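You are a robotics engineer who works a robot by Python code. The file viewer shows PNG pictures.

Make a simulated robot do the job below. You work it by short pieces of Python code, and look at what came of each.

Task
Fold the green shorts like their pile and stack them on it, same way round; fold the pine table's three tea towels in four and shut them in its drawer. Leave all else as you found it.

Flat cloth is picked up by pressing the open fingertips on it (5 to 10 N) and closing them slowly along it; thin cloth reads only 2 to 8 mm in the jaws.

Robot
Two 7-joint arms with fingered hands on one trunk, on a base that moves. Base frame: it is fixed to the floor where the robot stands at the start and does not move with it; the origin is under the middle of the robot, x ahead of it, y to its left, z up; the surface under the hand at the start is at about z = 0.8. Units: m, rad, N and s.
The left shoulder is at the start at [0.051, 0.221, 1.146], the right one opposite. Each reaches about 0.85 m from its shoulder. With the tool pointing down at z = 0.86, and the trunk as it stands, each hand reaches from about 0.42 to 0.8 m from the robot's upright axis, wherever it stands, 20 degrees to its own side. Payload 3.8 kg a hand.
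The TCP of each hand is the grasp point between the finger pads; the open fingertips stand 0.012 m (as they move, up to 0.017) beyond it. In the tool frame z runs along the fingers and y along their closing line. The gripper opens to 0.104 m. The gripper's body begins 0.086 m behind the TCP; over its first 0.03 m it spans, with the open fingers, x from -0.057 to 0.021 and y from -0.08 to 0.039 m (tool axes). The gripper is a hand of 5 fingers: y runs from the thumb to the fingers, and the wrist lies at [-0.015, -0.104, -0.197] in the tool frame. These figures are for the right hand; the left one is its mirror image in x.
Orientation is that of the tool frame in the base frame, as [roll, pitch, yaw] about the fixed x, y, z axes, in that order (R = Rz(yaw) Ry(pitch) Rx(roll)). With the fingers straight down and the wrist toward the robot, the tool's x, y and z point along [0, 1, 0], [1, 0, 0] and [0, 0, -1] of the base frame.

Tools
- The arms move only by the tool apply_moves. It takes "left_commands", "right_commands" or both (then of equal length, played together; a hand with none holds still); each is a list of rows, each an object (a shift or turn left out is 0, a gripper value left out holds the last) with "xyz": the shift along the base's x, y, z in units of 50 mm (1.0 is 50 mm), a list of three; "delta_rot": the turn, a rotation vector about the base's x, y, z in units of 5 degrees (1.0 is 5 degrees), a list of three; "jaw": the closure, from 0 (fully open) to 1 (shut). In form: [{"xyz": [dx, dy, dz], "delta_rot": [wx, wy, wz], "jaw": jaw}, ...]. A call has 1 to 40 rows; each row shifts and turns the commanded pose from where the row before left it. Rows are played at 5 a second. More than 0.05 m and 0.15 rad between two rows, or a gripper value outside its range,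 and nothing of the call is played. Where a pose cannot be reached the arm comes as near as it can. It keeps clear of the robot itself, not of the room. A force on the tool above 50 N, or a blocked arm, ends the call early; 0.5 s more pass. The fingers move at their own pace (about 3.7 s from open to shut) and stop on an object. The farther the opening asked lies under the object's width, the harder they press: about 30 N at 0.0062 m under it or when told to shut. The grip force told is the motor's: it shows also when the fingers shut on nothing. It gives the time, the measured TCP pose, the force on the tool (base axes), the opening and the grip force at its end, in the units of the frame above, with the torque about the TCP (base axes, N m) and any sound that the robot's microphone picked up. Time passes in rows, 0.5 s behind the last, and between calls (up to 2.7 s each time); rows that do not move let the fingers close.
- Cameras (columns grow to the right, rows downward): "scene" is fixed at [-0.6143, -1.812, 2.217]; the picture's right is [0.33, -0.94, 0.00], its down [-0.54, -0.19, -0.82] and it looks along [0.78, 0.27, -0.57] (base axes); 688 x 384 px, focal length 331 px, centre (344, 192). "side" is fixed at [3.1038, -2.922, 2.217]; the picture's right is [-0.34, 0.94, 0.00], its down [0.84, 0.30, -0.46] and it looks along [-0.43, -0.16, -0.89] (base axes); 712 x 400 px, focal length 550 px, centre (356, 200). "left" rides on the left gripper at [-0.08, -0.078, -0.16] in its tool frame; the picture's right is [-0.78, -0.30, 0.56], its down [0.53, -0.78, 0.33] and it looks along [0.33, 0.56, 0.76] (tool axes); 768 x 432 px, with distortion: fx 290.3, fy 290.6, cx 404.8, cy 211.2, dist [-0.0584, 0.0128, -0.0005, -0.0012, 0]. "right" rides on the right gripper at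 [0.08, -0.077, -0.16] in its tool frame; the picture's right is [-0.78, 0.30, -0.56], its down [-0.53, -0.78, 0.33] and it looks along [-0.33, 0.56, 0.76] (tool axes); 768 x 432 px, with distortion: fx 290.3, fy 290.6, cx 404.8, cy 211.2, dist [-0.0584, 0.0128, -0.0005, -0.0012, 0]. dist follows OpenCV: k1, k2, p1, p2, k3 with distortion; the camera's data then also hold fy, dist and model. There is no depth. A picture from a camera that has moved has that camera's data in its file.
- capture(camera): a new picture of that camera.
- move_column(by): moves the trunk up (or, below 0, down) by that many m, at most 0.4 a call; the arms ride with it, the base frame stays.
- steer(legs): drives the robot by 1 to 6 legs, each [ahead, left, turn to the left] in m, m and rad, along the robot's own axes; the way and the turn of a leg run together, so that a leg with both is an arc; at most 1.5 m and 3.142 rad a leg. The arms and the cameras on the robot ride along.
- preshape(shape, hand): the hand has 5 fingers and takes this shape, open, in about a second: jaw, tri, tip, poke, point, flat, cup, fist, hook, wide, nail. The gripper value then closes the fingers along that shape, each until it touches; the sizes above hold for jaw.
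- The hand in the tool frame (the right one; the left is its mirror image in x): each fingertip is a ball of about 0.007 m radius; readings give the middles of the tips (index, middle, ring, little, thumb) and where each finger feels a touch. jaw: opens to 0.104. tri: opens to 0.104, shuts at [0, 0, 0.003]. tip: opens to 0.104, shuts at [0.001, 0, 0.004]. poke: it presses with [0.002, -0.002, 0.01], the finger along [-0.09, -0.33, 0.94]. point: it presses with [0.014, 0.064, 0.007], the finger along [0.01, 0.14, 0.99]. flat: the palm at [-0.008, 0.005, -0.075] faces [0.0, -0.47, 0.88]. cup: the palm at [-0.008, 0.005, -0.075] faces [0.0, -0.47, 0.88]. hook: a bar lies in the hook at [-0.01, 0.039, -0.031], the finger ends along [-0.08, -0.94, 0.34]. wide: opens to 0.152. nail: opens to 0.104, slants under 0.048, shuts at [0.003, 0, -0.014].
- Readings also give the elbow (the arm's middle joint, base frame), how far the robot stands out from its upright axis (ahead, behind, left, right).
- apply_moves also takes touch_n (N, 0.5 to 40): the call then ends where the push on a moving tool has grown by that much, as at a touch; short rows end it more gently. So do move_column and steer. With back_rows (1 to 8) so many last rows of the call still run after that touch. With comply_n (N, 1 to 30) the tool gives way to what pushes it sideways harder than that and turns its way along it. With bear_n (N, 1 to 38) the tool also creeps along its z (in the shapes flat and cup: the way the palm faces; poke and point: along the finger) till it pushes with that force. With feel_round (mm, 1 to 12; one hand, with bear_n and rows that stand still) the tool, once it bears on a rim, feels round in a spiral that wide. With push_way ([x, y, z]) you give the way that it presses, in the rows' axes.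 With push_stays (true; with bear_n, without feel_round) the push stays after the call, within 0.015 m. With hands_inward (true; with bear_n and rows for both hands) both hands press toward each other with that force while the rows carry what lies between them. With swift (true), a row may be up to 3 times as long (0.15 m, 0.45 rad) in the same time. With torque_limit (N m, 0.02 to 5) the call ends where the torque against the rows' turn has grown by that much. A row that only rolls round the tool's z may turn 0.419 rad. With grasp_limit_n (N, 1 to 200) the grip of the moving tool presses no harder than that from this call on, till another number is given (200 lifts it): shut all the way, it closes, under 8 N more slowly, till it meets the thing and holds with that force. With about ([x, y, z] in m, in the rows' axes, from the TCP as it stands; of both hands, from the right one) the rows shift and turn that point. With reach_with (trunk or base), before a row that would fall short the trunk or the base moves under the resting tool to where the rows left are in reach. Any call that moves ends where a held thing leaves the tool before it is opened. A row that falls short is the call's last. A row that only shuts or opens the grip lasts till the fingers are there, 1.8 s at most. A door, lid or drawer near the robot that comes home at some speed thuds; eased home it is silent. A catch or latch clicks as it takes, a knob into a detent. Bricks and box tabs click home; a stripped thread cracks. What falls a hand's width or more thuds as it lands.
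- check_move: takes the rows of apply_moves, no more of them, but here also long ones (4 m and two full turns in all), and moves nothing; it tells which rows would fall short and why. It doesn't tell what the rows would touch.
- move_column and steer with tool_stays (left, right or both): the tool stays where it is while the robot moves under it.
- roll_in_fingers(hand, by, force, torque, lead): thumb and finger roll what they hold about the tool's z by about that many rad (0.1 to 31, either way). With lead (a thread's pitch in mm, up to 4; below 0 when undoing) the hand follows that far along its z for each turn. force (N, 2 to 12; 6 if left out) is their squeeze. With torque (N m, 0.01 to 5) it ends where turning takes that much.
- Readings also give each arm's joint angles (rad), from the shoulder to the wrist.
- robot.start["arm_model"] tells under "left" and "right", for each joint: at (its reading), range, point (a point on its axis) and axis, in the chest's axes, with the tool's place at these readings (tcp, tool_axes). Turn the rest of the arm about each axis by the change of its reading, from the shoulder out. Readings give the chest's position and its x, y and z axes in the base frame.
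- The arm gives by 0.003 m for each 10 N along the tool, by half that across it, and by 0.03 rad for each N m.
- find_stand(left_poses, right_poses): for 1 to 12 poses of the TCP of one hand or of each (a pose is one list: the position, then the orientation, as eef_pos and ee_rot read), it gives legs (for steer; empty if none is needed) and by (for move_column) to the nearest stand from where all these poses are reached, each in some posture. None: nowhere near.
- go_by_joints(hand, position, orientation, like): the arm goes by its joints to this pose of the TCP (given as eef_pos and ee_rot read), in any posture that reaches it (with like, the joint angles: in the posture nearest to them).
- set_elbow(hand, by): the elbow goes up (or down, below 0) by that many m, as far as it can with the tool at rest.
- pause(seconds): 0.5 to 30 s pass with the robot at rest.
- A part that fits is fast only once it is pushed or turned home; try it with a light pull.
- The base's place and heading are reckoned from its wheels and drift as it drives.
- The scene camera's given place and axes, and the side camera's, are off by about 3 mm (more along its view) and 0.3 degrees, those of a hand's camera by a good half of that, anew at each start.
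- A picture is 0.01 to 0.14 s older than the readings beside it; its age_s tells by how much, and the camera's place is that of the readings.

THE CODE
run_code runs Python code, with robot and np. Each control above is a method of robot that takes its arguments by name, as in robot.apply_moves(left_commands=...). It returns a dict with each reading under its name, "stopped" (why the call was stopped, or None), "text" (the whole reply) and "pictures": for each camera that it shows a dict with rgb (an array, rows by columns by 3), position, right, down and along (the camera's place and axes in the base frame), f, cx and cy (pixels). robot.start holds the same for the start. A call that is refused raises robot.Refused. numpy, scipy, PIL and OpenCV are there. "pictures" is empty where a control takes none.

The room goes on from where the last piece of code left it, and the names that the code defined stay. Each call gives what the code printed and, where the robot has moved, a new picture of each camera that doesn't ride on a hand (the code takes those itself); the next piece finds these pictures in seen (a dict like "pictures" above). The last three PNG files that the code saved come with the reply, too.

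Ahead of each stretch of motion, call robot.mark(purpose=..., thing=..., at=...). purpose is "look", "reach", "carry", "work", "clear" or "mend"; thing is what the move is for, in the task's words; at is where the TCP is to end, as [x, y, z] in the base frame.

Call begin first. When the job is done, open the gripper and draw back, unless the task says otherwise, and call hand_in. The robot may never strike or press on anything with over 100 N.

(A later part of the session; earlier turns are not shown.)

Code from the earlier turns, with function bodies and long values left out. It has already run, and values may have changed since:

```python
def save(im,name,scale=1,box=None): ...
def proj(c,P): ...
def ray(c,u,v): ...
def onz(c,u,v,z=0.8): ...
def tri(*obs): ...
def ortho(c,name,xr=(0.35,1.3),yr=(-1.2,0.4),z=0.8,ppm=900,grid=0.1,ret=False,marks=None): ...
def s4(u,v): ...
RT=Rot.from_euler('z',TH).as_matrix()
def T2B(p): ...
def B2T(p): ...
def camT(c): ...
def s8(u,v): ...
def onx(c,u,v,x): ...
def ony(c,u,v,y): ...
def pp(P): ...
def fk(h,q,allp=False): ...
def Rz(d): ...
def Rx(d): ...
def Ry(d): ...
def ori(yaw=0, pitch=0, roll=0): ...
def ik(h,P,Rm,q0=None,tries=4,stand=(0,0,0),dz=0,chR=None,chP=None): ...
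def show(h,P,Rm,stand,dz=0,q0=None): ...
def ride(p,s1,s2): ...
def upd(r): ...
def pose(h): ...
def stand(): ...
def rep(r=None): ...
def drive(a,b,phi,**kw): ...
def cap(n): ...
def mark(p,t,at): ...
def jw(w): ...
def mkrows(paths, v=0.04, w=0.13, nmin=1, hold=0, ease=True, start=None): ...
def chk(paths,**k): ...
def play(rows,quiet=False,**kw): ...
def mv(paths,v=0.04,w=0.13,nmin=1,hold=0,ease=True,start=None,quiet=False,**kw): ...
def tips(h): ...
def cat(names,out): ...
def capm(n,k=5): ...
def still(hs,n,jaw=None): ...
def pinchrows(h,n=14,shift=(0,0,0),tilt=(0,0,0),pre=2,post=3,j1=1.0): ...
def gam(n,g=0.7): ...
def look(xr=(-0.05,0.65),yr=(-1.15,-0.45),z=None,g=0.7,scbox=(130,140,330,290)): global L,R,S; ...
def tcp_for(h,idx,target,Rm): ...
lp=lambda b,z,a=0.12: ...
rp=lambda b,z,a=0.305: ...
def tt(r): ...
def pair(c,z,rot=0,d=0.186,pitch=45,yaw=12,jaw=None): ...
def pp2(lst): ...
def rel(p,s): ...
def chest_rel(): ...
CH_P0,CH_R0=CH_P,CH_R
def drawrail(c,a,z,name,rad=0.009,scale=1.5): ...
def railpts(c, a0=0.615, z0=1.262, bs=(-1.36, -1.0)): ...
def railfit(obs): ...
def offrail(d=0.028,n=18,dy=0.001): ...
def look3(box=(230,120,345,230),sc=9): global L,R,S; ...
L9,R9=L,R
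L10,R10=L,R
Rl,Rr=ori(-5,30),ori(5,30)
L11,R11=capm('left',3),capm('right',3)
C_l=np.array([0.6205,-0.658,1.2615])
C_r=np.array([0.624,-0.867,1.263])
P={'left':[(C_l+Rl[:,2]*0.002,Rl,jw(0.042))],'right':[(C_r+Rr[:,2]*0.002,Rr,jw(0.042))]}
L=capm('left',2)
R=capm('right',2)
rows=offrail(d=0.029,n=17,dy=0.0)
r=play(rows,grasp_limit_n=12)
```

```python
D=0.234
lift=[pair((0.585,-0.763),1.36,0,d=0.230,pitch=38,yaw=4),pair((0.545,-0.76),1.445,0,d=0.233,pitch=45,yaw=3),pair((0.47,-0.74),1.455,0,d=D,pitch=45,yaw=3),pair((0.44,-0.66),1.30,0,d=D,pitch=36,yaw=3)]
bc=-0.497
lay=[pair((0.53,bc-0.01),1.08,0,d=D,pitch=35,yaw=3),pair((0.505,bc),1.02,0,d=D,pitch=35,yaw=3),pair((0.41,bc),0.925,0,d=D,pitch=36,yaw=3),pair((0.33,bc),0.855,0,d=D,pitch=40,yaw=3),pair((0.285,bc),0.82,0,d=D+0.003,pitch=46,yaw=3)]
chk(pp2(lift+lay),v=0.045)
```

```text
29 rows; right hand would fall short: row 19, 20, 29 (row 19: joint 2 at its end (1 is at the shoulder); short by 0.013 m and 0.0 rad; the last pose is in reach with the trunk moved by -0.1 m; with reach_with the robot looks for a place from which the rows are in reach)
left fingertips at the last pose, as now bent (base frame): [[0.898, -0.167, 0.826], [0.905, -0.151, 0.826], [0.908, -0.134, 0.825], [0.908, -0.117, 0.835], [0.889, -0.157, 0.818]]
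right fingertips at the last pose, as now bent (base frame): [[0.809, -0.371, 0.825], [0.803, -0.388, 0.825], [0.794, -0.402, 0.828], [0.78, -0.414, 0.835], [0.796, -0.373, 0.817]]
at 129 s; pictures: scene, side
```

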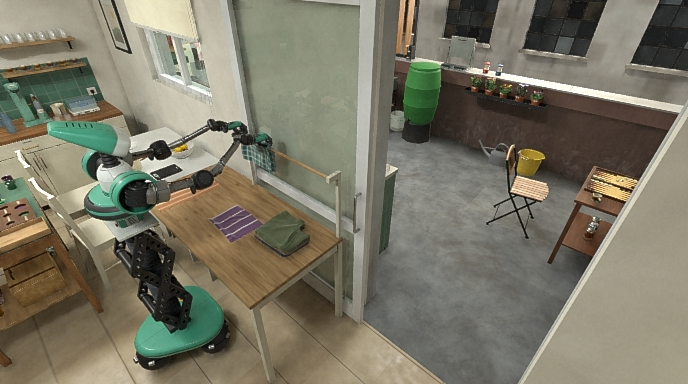

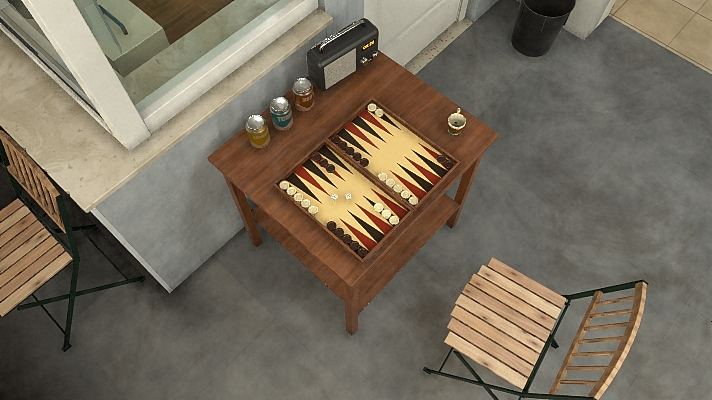

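```python
lift=[pair((0.585,-0.763),1.36,0,d=0.230,pitch=38,yaw=4),pair((0.545,-0.763),1.445,0,d=0.233,pitch=45,yaw=3),pair((0.47,-0.775),1.455,0,d=D,pitch=45,yaw=3),pair((0.48,-0.80),1.33,0,d=D,pitch=42,yaw=3)]
r=mv(pp2(lift),v=[0.02,0.025,0.022,0.03],grasp_limit_n=17)
tt(r)
look3((215,110,330,220),9)
for st in [(-0.27,-0.42,0),(-0.27,-0.40,0),(-0.27,-0.42,5)]:
    print(st)
    for w in [pair((0.525,bc),1.06,0,d=D,pitch=45,yaw=3),pair((0.285,bc),0.82,0,d=D,pitch=46,yaw=3),pair((0.255,-0.178),0.815,0,d=0.24,pitch=0,yaw=2)]:
        for h,x in zip(('left','right'),w):
            q,e,el,wr=ik(h,x[0],x[1],stand=st,chR=CH_R0,chP=CH_P0); print(h[0],np.round(x[0],2),np.round(e,3),np.round(q,2),np.round(el,2))
```

```text
left p [ 0.4792 -0.6833  1.3301] z [ 0.67 -0.04 -0.74] y [ 0.74 -0.04  0.67] F [-0.  -2.2 -0.1] w 0.0078 g 16.7 elb [ 0.08 -0.45  1.24] q [ 1.01  0.4  -0.72  1.7   0.08 -1.13  0.77]
right p [ 0.4795 -0.9167  1.3295] z [ 0.67  0.03 -0.74] y [0.74 0.04 0.67] F [ 0.5  2.1 -0.1] w 0.0054 g 17.0 elb [ 0.06 -1.1   1.21] q [ 0.89  0.46 -0.52  1.76  0.16 -1.08  0.59]
t 133.3 stand [-0.18  -0.768  0.217] chest [0.2854, -0.3208, 1.3634]
left joints allow a turn about the tool's z of: [2.618, -2.443]|right joints allow a turn about the tool's z of: [2.967, -2.793]
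['left_torque: [0.01, 0.03, 0.03]', 'left_fingertips: [[-0.0054, 0.0106, 0.005], [0.011, 0.0108, 0.0036], [0.0285, 0.0076, -0.0002], [0.0423, 0.0081, -0.0118], [-0.0004, -0.003, 0.0002]]', 'right_torque: [-0.01, 0.07, -0.02]', 'right_fingertips: [[0.0073, 0.0101, 0.0037], [-0.0106, 0.0089, 0.0038], [-0.0274, 0.0029, -0.0007], [-0.0434, 0.0074, -0.0119], [0.0018, -0.0027, 0.0019]]']
(-0.27, -0.42, 0)
l [ 0.52 -0.38  1.06] [0. 0.] [ 1.12 -0.04 -0.44  1.13 -0.27 -0.73  0.58] [ 0.04 -0.22  1.  ]
r [ 0.52 -0.61  1.06] [0. 0.] [ 1.08  0.33 -0.45  1.27  0.15 -0.66  0.42] [ 0.02 -0.73  1.  ]
l [ 0.28 -0.38  0.82] [0. 0.] [-0.01 -0.11 -0.38  1.84 -0.93 -0.4   0.77] [-0.24 -0.24  0.86]
r [ 0.28 -0.61  0.82] [0. 0.] [-0.07  0.16 -0.1   1.97 -0.21 -0.3   0.35] [-0.25 -0.69  0.86]
l [ 0.26 -0.06  0.82] [0. 0.] [ 0.29  0.45  0.18  1.83  0.51 -1.38 -0.08] [-0.15 -0.07  0.89]
r [ 0.26 -0.3   0.82] [0. 0.] [ 1.06  0.   -1.21  1.4   0.26 -1.48  1.16] [ 0.02 -0.62  0.98]
(-0.27, -0.4, 0)
l [ 0.52 -0.38  1.06] [0. 0.] [ 1.15 -0.06 -0.49  1.09 -0.3  -0.73  0.65] [ 0.04 -0.21  1.01]
r [ 0.52 -0.61  1.06] [0. 0.] [ 1.07  0.37 -0.43  1.27  0.21 -0.65  0.38] [ 0.02 -0.72  1.  ]
l [ 0.28 -0.38  0.82] [0. 0.] [ 0.15  0.12 -0.62  1.81 -1.01 -0.66  1.11] [-0.19 -0.16  0.85]
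r [ 0.28 -0.61  0.82] [0. 0.] [-0.08  0.22 -0.07  1.96 -0.14 -0.29  0.33] [-0.25 -0.68  0.86]
l [ 0.26 -0.06  0.82] [0. 0.] [ 0.29  0.44  0.14  1.86  0.48 -1.39 -0.03] [-0.15 -0.05  0.89]
r [ 0.26 -0.3   0.82] [0. 0.] [ 0.99  0.05 -1.15  1.47  0.21 -1.5   1.1 ] [ 0.01 -0.61  0.96]
(-0.27, -0.42, 5)
l [ 0.52 -0.38  1.06] [0. 0.] [ 1.28 -0.01 -0.77  0.98 -0.17 -0.69  0.84] [ 0.03 -0.2   1.04]
r [ 0.52 -0.61  1.06] [0. 0.] [ 1.    0.45 -0.38  1.39  0.16 -0.71  0.45] [ 0.03 -0.73  0.99]
l [ 0.28 -0.38  0.82] [0. 0.] [ 0.15  0.07 -0.6   1.78 -0.96 -0.56  1.01] [-0.21 -0.19  0.85]
r [ 0.28 -0.61  0.82] [0. 0.] [-0.15  0.14  0.01  2.02 -0.18 -0.29  0.32] [-0.25 -0.68  0.86]
l [ 0.26 -0.06  0.82] [0. 0.] [ 0.4   0.43  0.04  1.76  0.5  -1.37 -0.08] [-0.16 -0.07  0.9 ]
r [ 0.26 -0.3   0.82] [0. 0.] [ 0.93  0.06 -1.07  1.5   0.14 -1.54  1.09] [ 0.02 -0.61  0.95]
at 134 s; pictures: scene, side, l.png, r.png, a.png
```

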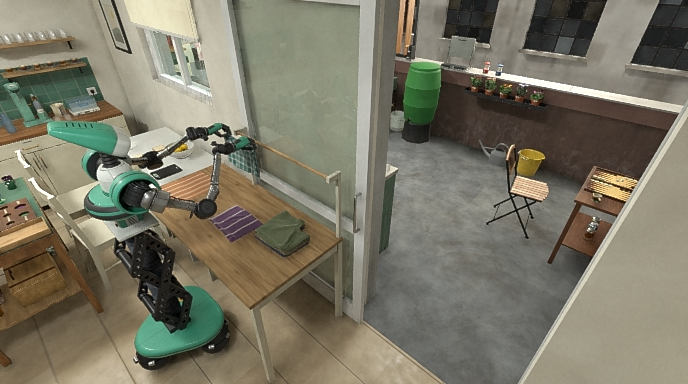

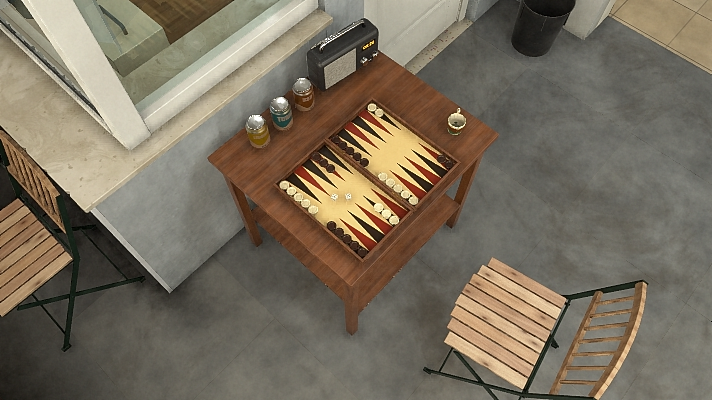

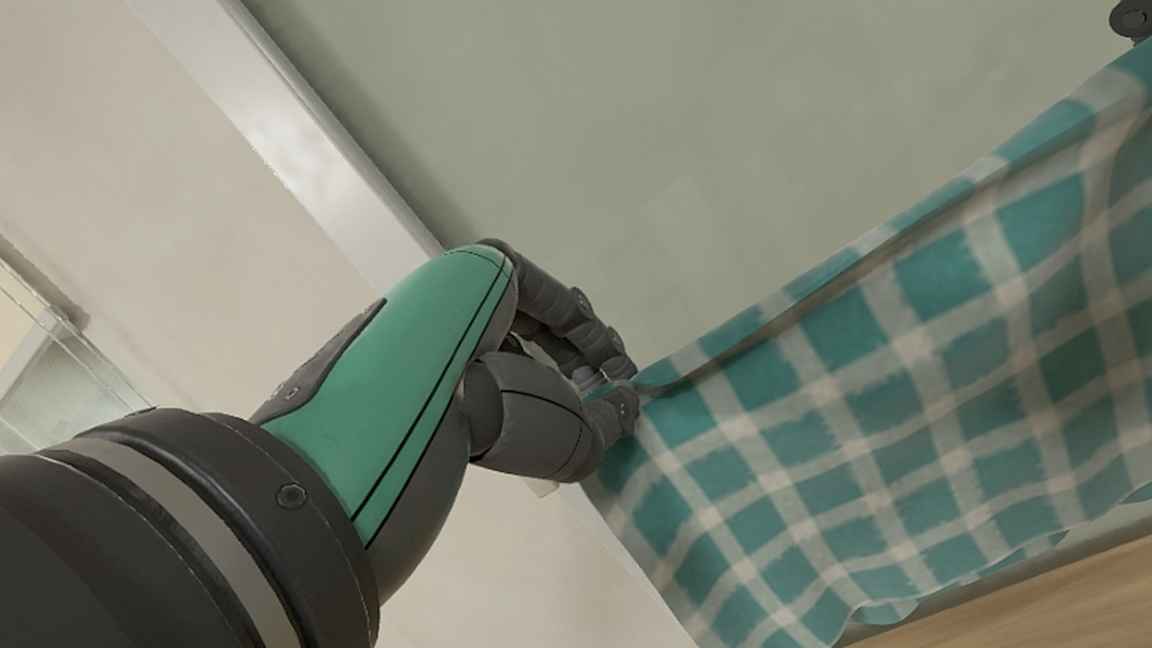

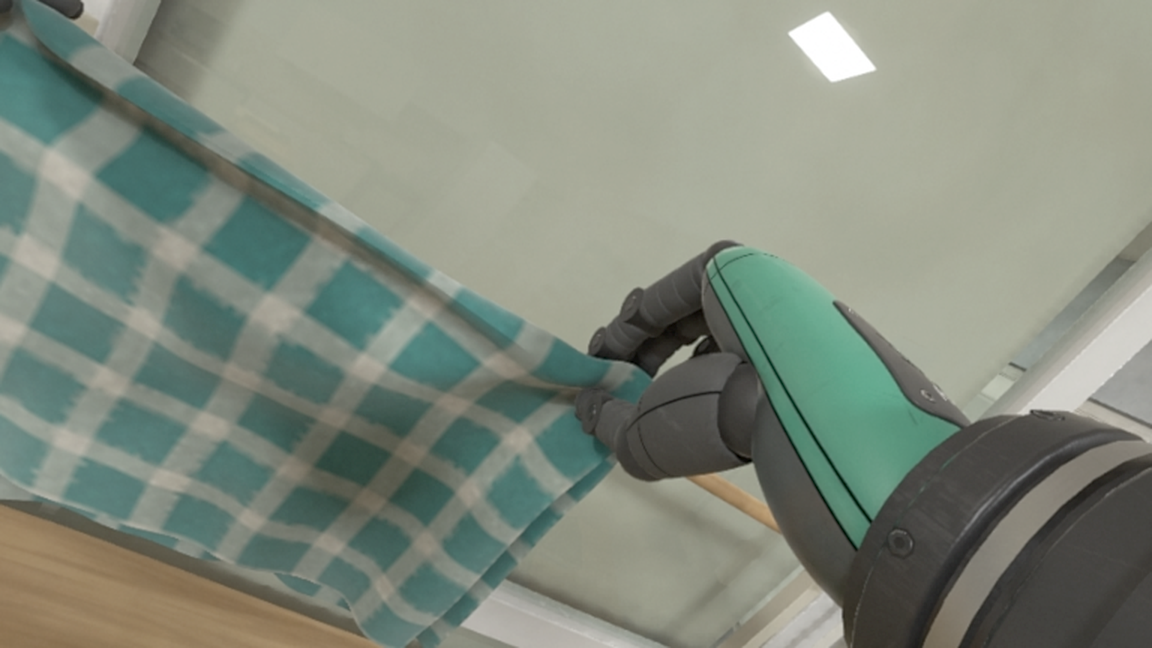

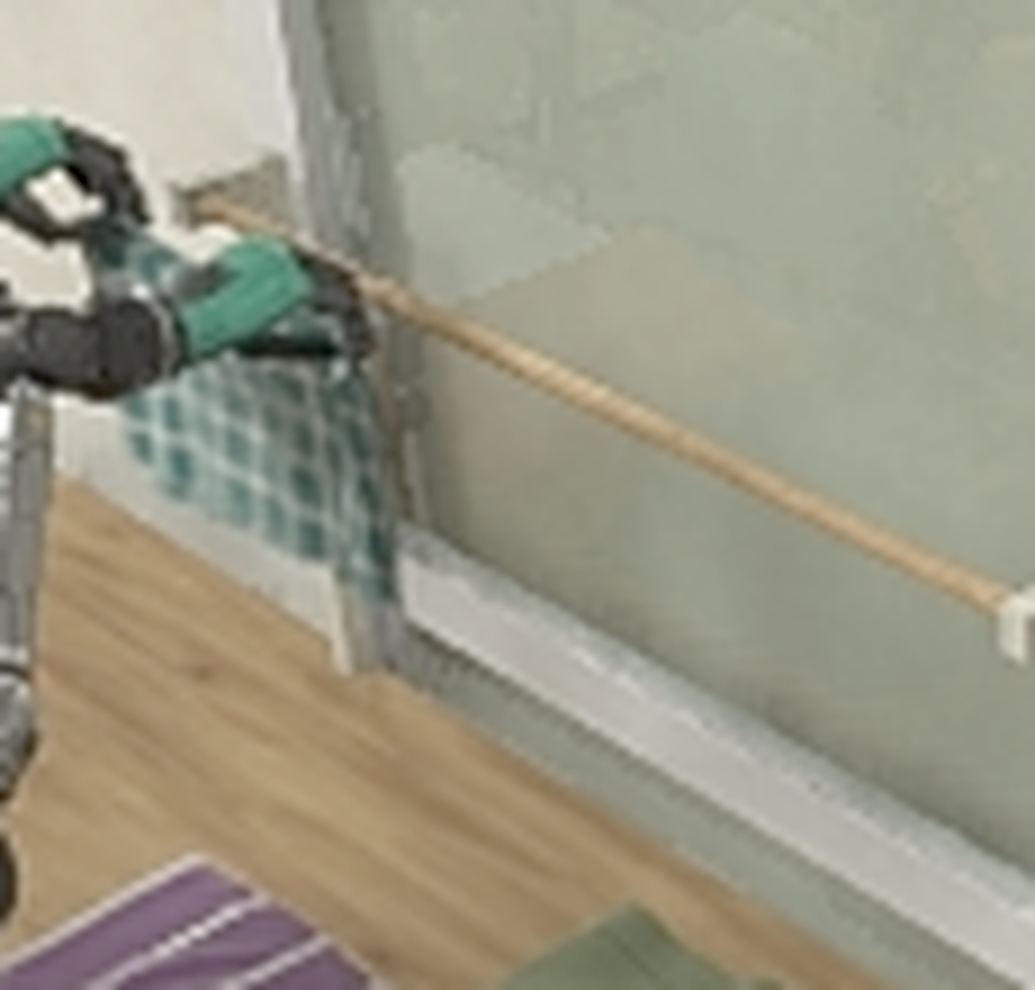

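```python
r=drive(-0.275,-0.42,0)
r=upd(robot.move_column(by=-0.2)); rep(r)
print(chest_rel())
D=0.231
lay=[pair((0.525,bc+0.005),1.075,0,d=D,pitch=44,yaw=3),pair((0.502,bc),1.02,0,d=D,pitch=43,yaw=3),pair((0.405,bc),0.925,0,d=D,pitch=42,yaw=3),pair((0.325,bc),0.852,0,d=D,pitch=44,yaw=3),pair((0.282,bc),0.819,0,d=D+0.002,pitch=47,yaw=3)]
V=[0.03,0.022,0.022,0.02,0.016]
chk(pp2(lay),v=V)
look((0.0,0.65),(-0.85,-0.2))
```

```text
left p [ 0.3837 -0.3353  1.3303] z [ 0.67 -0.04 -0.74] y [ 0.74 -0.04  0.67] F [-0.2 -2.1  0.3] w 0.0078 g 17.2 elb [-0.02 -0.1   1.24] q [ 1.02  0.4  -0.72  1.7   0.08 -1.13  0.77]
right p [ 0.3829 -0.5683  1.3302] z [ 0.67  0.03 -0.74] y [0.74 0.04 0.67] F [ 0.8  2.4 -0.6] w 0.0054 g 17.0 elb [-0.04 -0.75  1.22] q [ 0.89  0.46 -0.52  1.75  0.16 -1.08  0.59]
t 139.8 stand [-0.274 -0.418 -0.069] chest [0.3355, 0.0397, 1.3634]
left p [ 0.3824 -0.3361  1.1327] z [ 0.67 -0.04 -0.74] y [ 0.74 -0.04  0.67] F [-0.2 -1.7 -0.4] w 0.0078 g 16.9 elb [-0.   -0.16  0.97] q [ 0.92  0.15 -0.43  1.86 -0.07 -1.23  0.45]
right p [ 0.3815 -0.5683  1.1328] z [ 0.67  0.03 -0.74] y [0.74 0.04 0.67] F [ 0.3  1.4 -0.4] w 0.0054 g 17.1 elb [-0.01 -0.71  0.97] q [ 0.87  0.28 -0.32  1.92  0.08 -1.21  0.38]
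t 142.8 stand [-0.274 -0.418 -0.069] chest [0.3692, 0.0249, 1.1605]
(array([0.0077, 0.0008, 1.1605]), array([[ 0.9914,  0.001 ,  0.1309],
       [-0.0009,  1.    , -0.0001],
       [-0.1309,  0.    ,  0.9914]]))
25 rows; every row is in reach
left fingertips at the last pose, as now bent (base frame): [[0.896, -0.167, 0.822], [0.903, -0.152, 0.823], [0.906, -0.135, 0.822], [0.905, -0.118, 0.831], [0.887, -0.158, 0.814]]
right fingertips at the last pose, as now bent (base frame): [[0.808, -0.37, 0.821], [0.801, -0.386, 0.82], [0.789, -0.399, 0.818], [0.778, -0.412, 0.83], [0.796, -0.37, 0.813]]
at 144 s; pictures: scene, side, c.png, l.png, r.png
```

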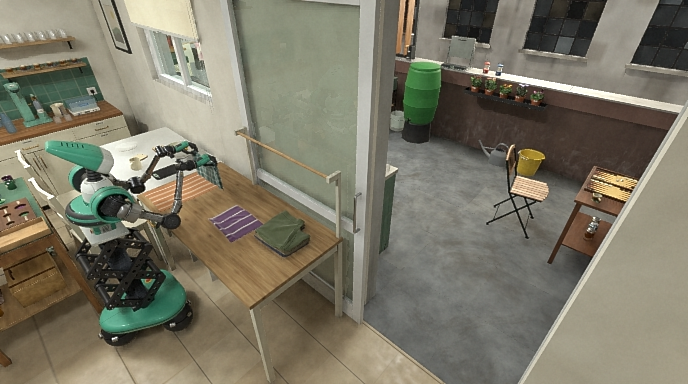

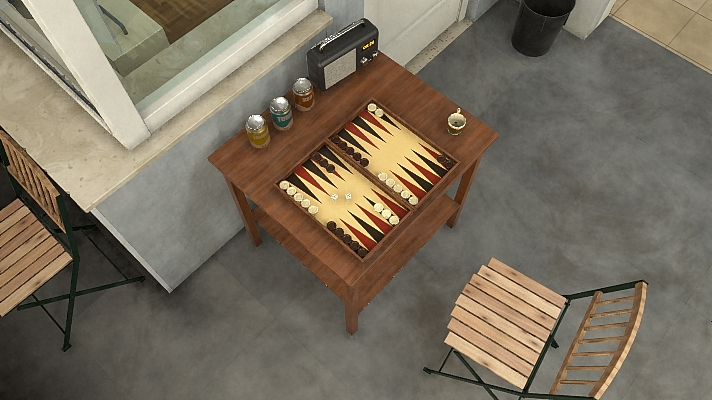

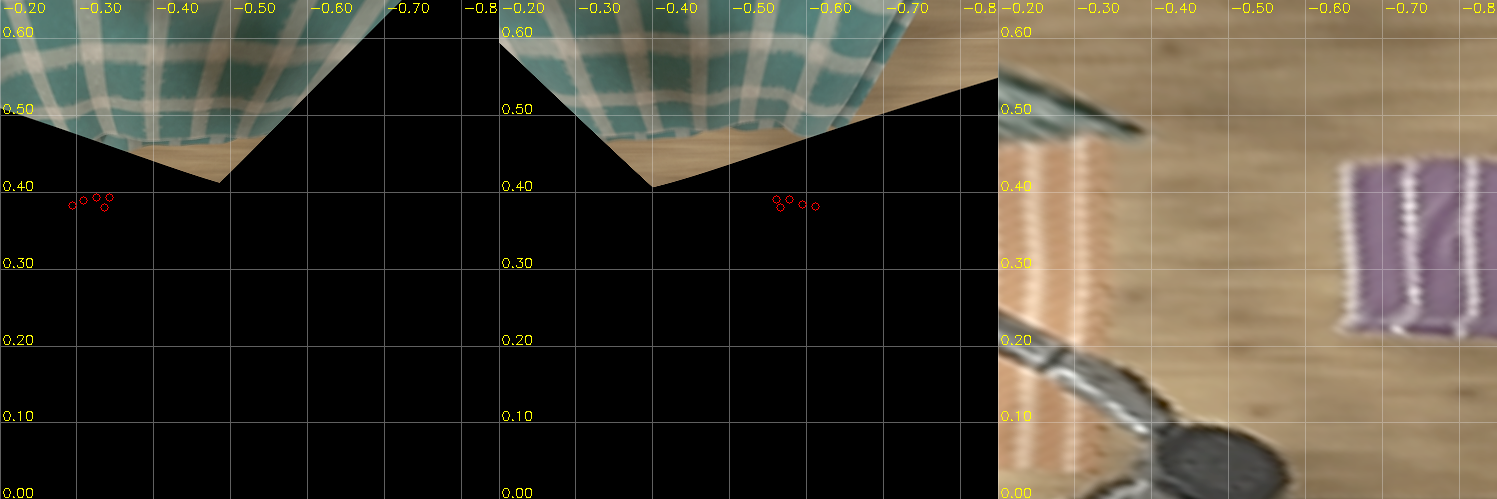

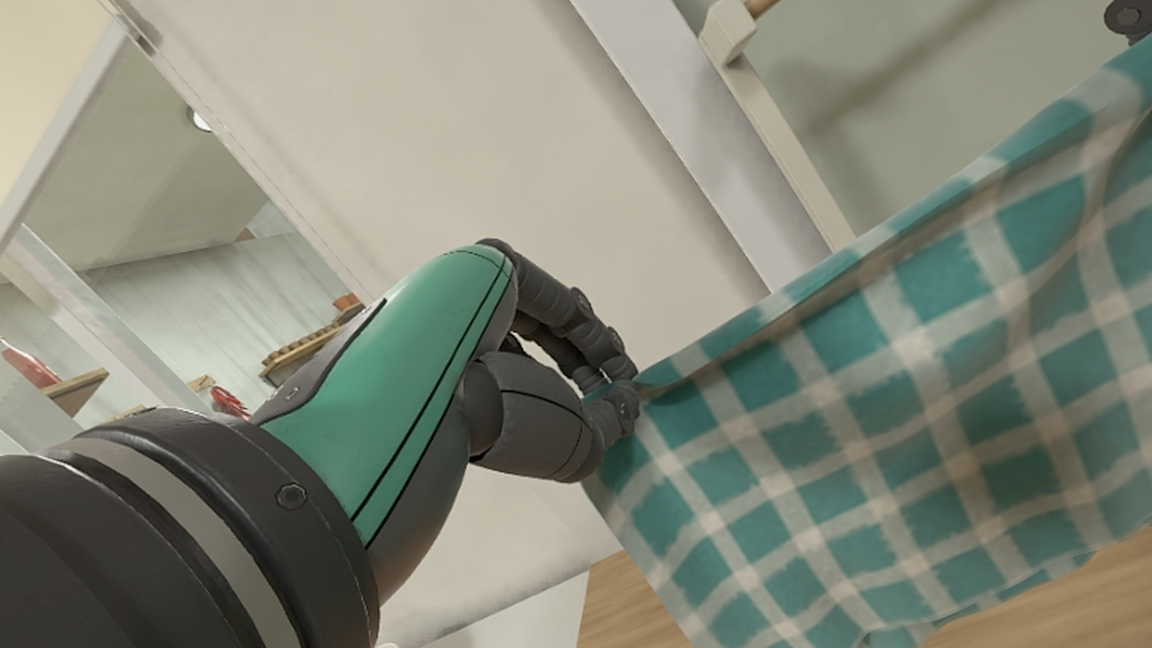

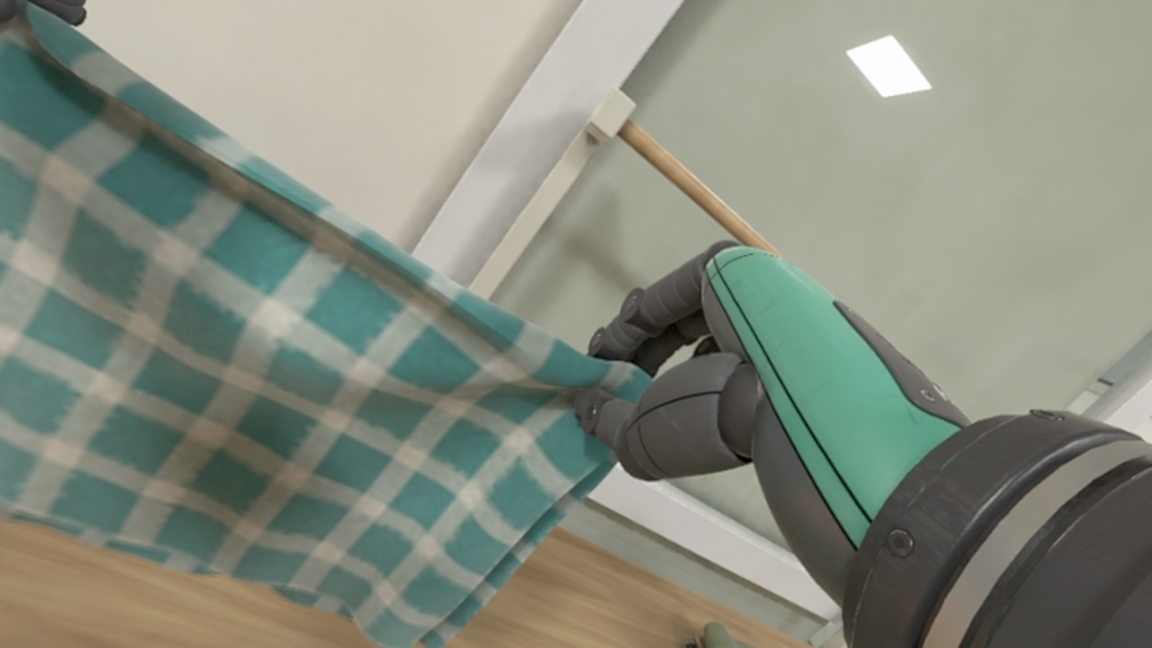

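```python
CH_P,CH_R=chest_rel()
mark('carry','teal tea towel',[0.282,-0.61,0.821])
lay[-1]=pair((0.282,bc),0.821,0,d=D+0.001,pitch=47,yaw=3)
r=mv(pp2(lay),v=V)
look((0.15,0.65),(-0.75,-0.25))
```

```text
left p [ 0.2834 -0.3802  0.8187] z [ 0.73 -0.04 -0.68] y [ 0.68 -0.04  0.73] F [-0.2 -1.6 -0.2] w 0.0078 g 17.2 elb [-0.15 -0.11  0.89] q [ 0.34  0.38 -0.86  1.79 -0.97 -0.84  1.4 ]
right p [ 0.2826 -0.6128  0.8187] z [ 0.73  0.04 -0.68] y [0.68 0.03 0.73] F [ 0.7  1.3 -0.1] w 0.0054 g 17.4 elb [-0.26 -0.69  0.87] q [-0.08  0.18 -0.1   1.92 -0.28 -0.24  0.43]
t 149.1 stand [-0.274 -0.418 -0.069] chest [0.3699, 0.0248, 1.1602]
left joints allow a turn about the tool's z of: [1.92, -1.222]|right joints allow a turn about the tool's z of: [0.175, -1.047]
at 149 s; pictures: scene, side, c.png, l.png, r.png
```

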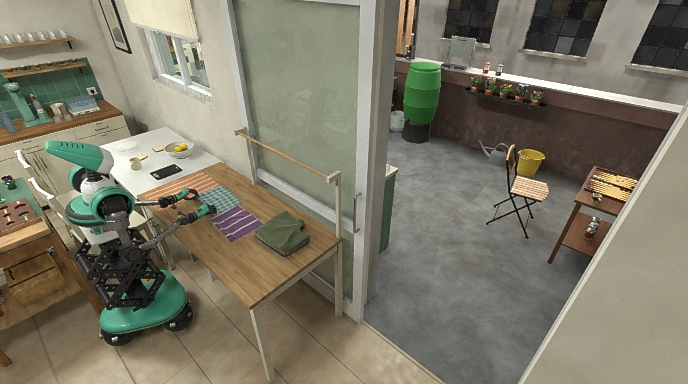

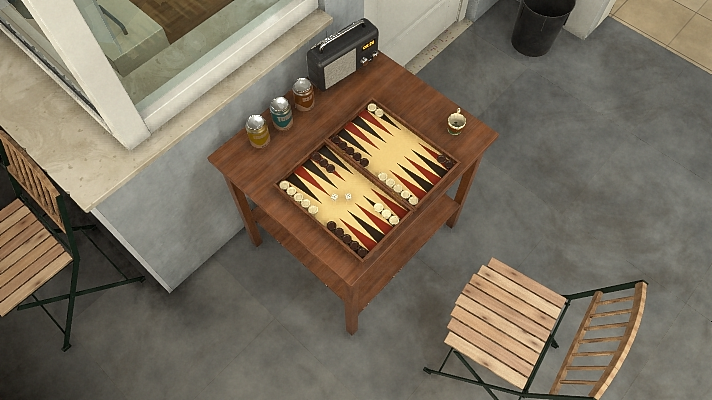

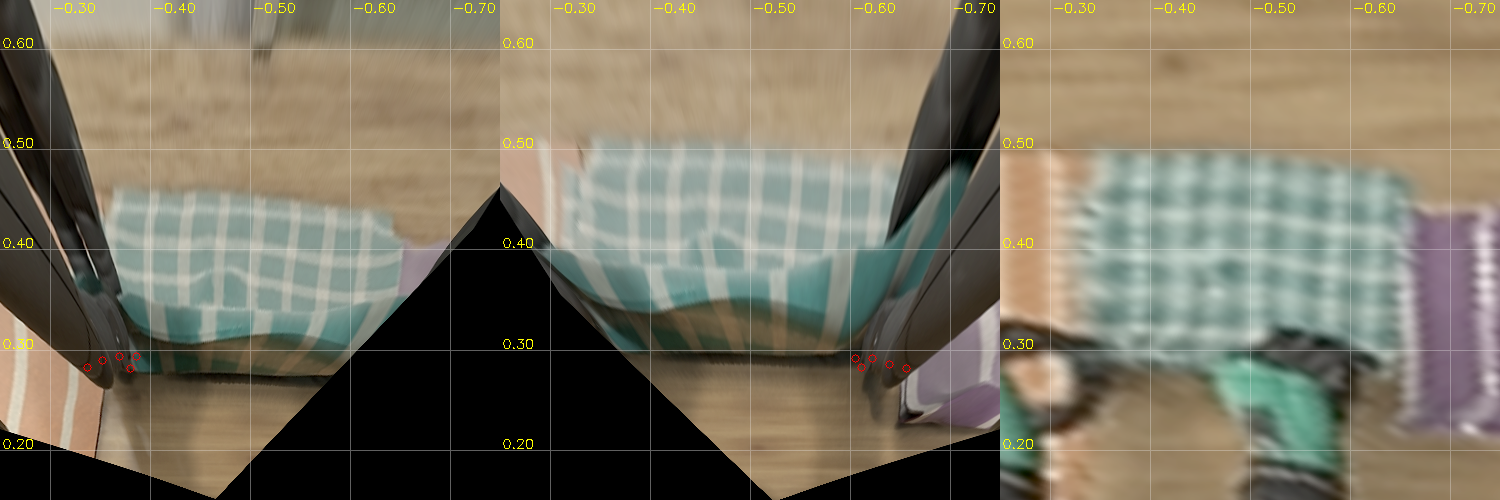

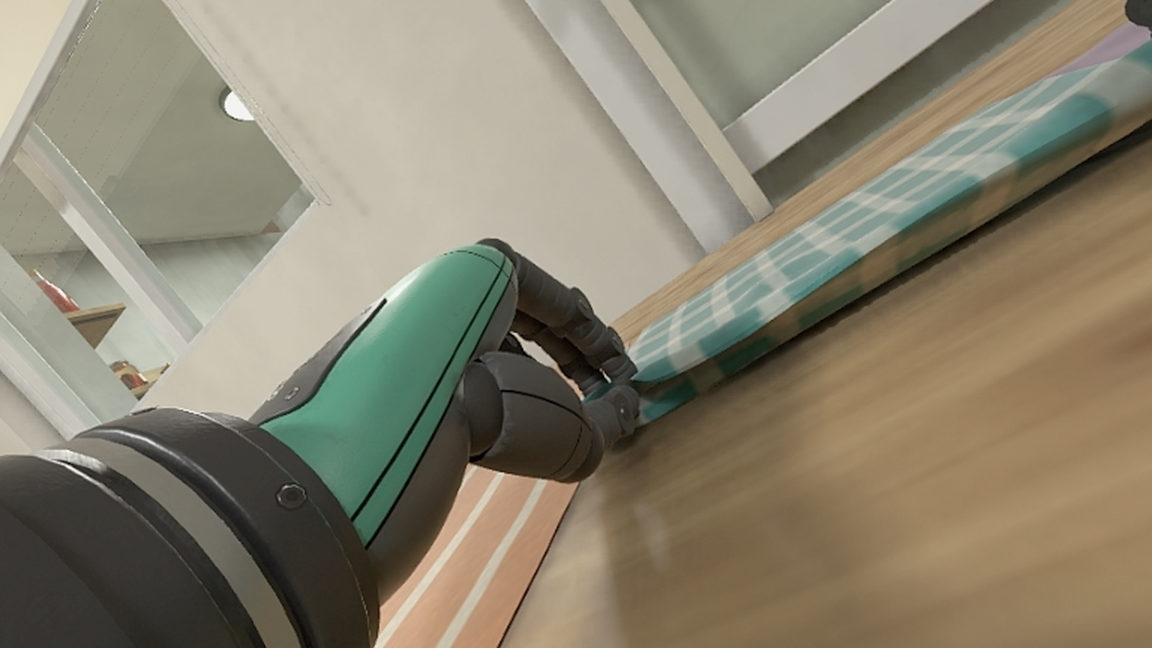

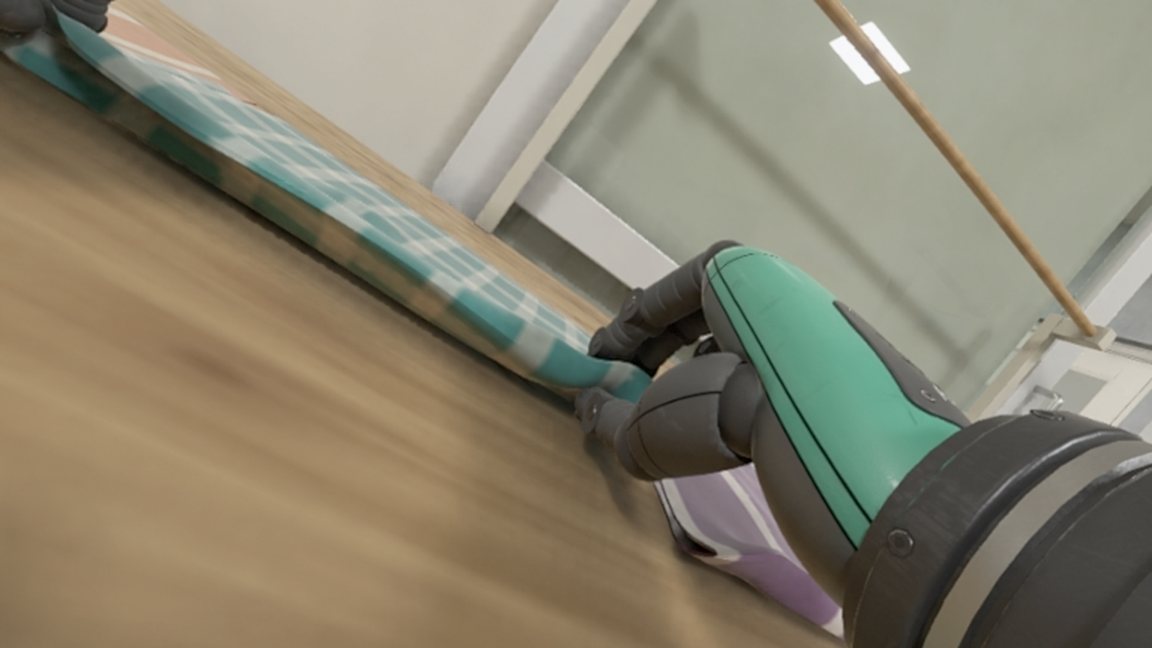

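```python
mark('clear','teal tea towel',[0.255,-0.6,0.86])
P=pp2([pair((0.276,bc),0.828,0,d=D,pitch=47,yaw=3,jaw=jw(0.03))])
r=mv(P,nmin=6,ease=False,quiet=True)
r=mv(pp2([pair((0.255,bc),0.855,0,d=D,pitch=42,yaw=3,jaw=jw(0.04))]),v=0.02,quiet=True)
mark('reach','orange tea towel',[0.258,-0.285,0.812])
P=pp2([pair((0.25,-0.36),0.93,0,d=0.222,pitch=20,yaw=4,jaw=jw(0.05)),pair((0.258,-0.179),0.875,0,d=0.213,pitch=0,yaw=5,jaw=jw(0.05))])
chk(P)
r=mv(P)
look((-0.05,0.6),(-0.55,0.1))
```

```text
left joints allow a turn about the tool's z of: [1.92, -1.222]|right joints allow a turn about the tool's z of: [0.175, -1.047]
left joints allow a turn about the tool's z of: [5.411, -1.222]|right joints allow a turn about the tool's z of: [0.349, -0.873]
10 rows; every row is in reach
left fingertips at the last pose, as now bent (base frame): [[1.009, 0.116, 0.871], [1.017, 0.131, 0.871], [1.025, 0.146, 0.875], [1.034, 0.158, 0.887], [0.963, 0.147, 0.872]]
right fingertips at the last pose, as now bent (base frame): [[0.93, -0.064, 0.872], [0.926, -0.081, 0.872], [0.921, -0.097, 0.875], [0.918, -0.111, 0.887], [0.876, -0.052, 0.872]]
left p [ 0.2591 -0.0728  0.8754] z [ 0. -0. -1.] y [ 1.   -0.09  0.  ] F [ 0.1 -0.5  0. ] w 0.049 g 0.1 elb [-0.15  0.05  1.02] q [ 0.43  1.04 -0.26  1.87  0.9  -1.16  0.33]
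right p [ 0.2581 -0.2861  0.8753] z [ 0. -0. -1.] y [1.   0.08 0.  ] F [0.  0.  0.4] w 0.0476 g 0.0 elb [ 0.   -0.59  0.98] q [ 1.   -0.09 -1.02  1.41  0.17 -1.56  0.96]
t 154.7 stand [-0.274 -0.418 -0.069] chest [0.3696, 0.0249, 1.1609]
left joints allow a turn about the tool's z of: [2.967, -1.396]|right joints allow a turn about the tool's z of: [0.873, -1.92]
at 155 s; pictures: scene, side, c.png, l.png, r.png
```

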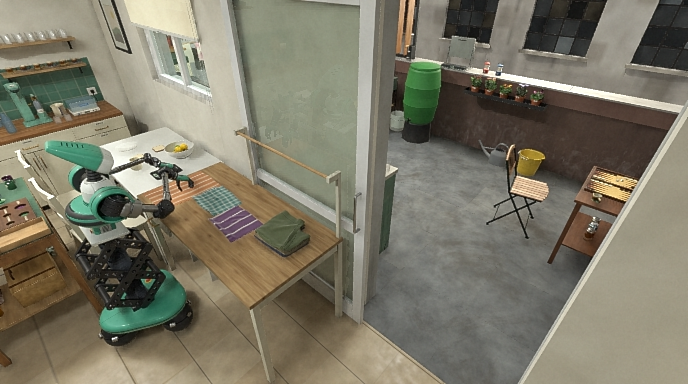

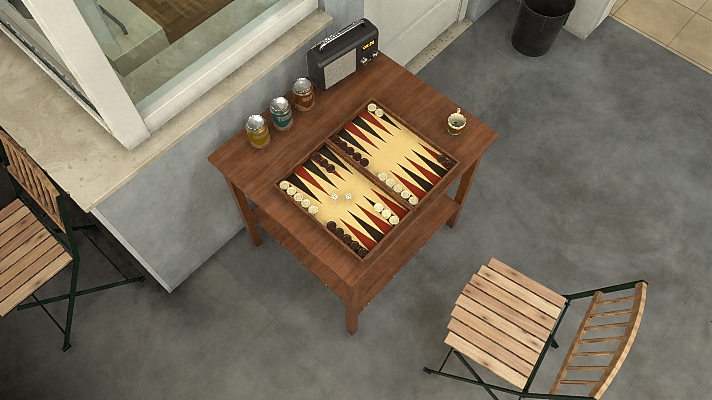

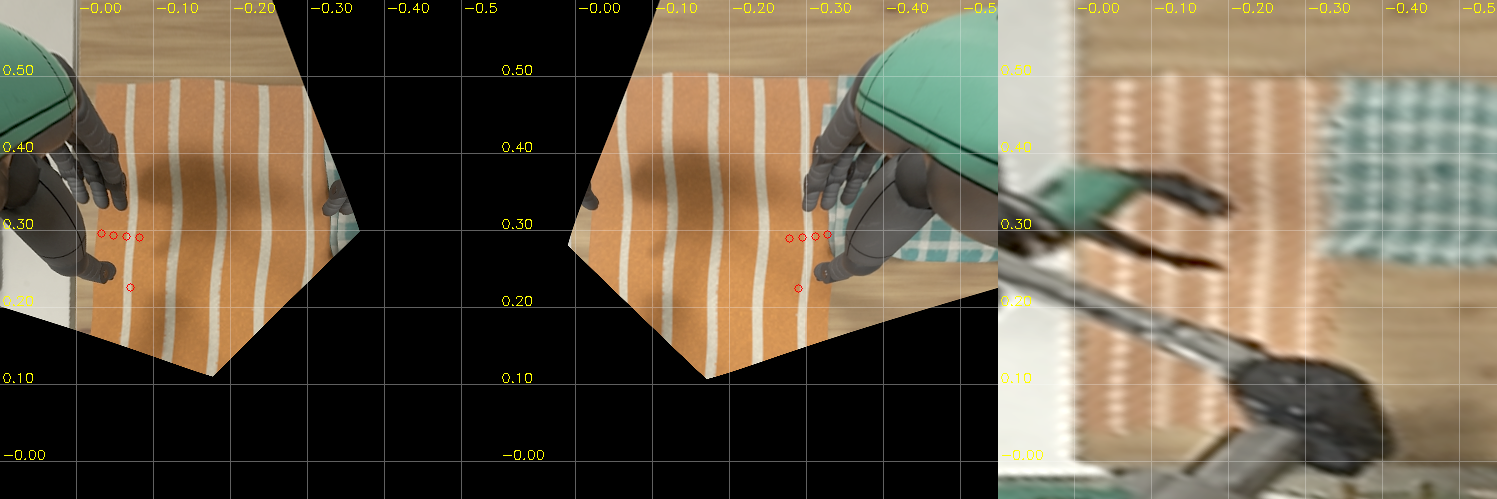

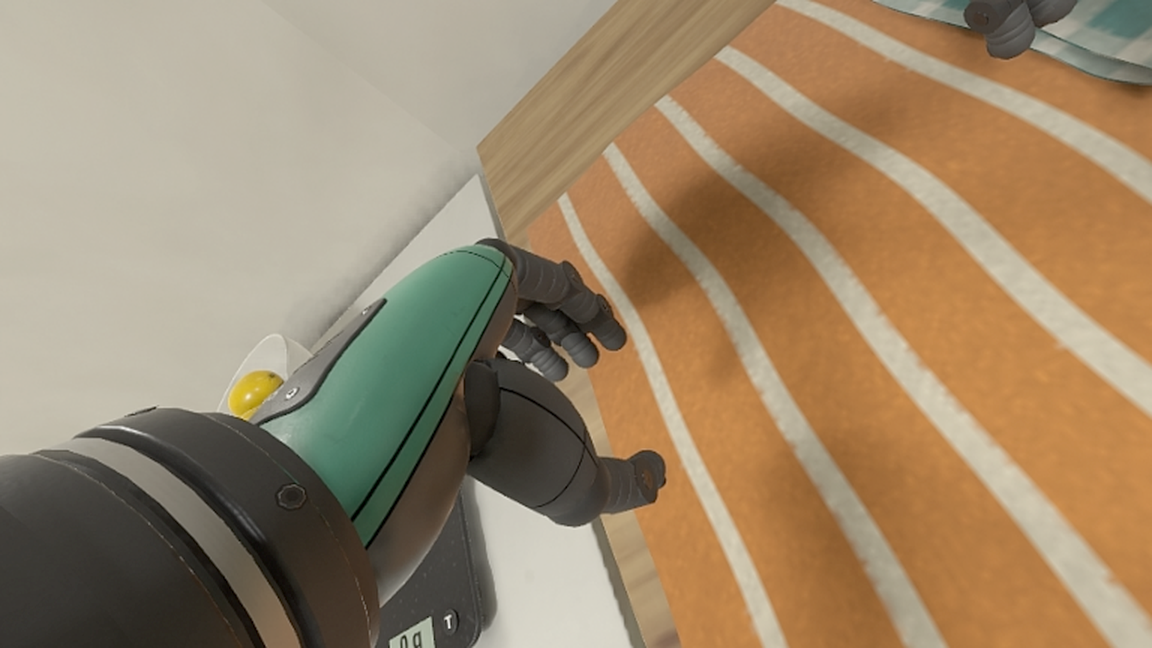

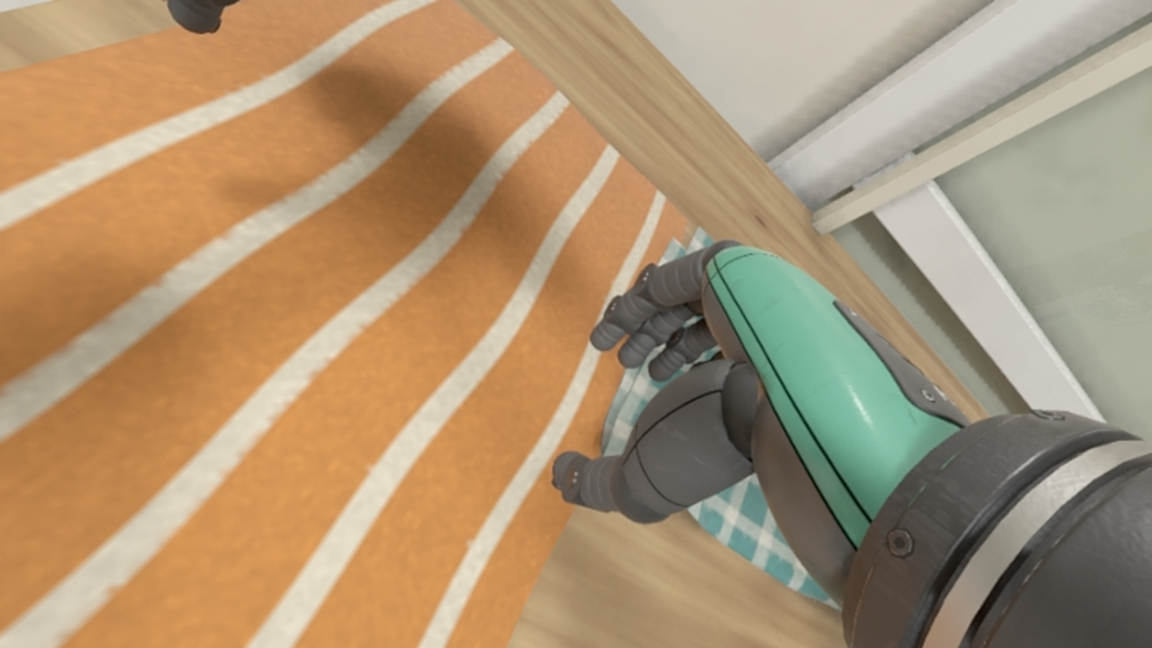

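```python
r=mv({'left':[([0.263,-0.068,0.817],ori(-5,-1),None)],'right':[([0.264,-0.279,0.817],ori(5,-1),None)]},v=0.025,quiet=True)
rows={'left_commands':pinchrows('left',n=11,pre=4,post=2,shift=(0,-0.001,0)),'right_commands':pinchrows('right',n=11,pre=4,post=2,shift=(0,0.001,0))}
r=play(rows,bear_n=7,grasp_limit_n=18)
tt(r)
look((-0.05,0.6),(-0.55,0.1))
```

```text
left joints allow a turn about the tool's z of: [2.269, -1.571]|right joints allow a turn about the tool's z of: [0.698, -1.745]
STOPPED: stopped in row 12 (left hand): the held thing left the tool; the commanded pose is now the measured one
left p [ 0.2633 -0.0697  0.8094] z [-0.01  0.   -1.  ] y [ 1.   -0.09 -0.01] F [-1.2  0.2  4.2] w 0.0116 g 0.1 elb [-0.16  0.04  1.  ] q [ 0.38  0.97 -0.32  1.76  0.83 -1.03  0.29]
right p [ 0.265  -0.277   0.8126] z [-0.01  0.   -1.  ] y [ 1.    0.09 -0.01] F [0.6 0.5 0.3] w 0.0122 g 17.1 elb [ 0.01 -0.59  0.99] q [ 1.07 -0.06 -1.23  1.26  0.3  -1.37  1.1 ]
t 159.7 stand [-0.274 -0.418 -0.069] chest [0.3691, 0.0251, 1.161]
left joints allow a turn about the tool's z of: [2.094, -3.142]|right joints allow a turn about the tool's z of: [0.698, -1.745]|stopped in row 12 (left hand): the held thing left the tool; the commanded pose is now the measured one
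['left_torque: [-0.03, -0.04, 0.01]', 'left_fingertips: [[-0.0056, 0.0134, 0.0034], [0.0117, 0.0134, 0.0037], [0.0273, 0.014, 0.0], [0.0427, 0.016, -0.0119], [0.0004, -0.0136, 0.0028]]', 'right_torque: [-0.04, 0.06, -0.03]', 'right_fingertips: [[0.0056, 0.0093, 0.0022], [-0.0109, 0.0123, 0.0034], [-0.0275, 0.011, 0.0], [-0.0437, 0.0126, -0.0118], [0.0006, -0.0017, -0.0012]]']
at 160 s; pictures: scene, side, c.png, l.png, r.png
```

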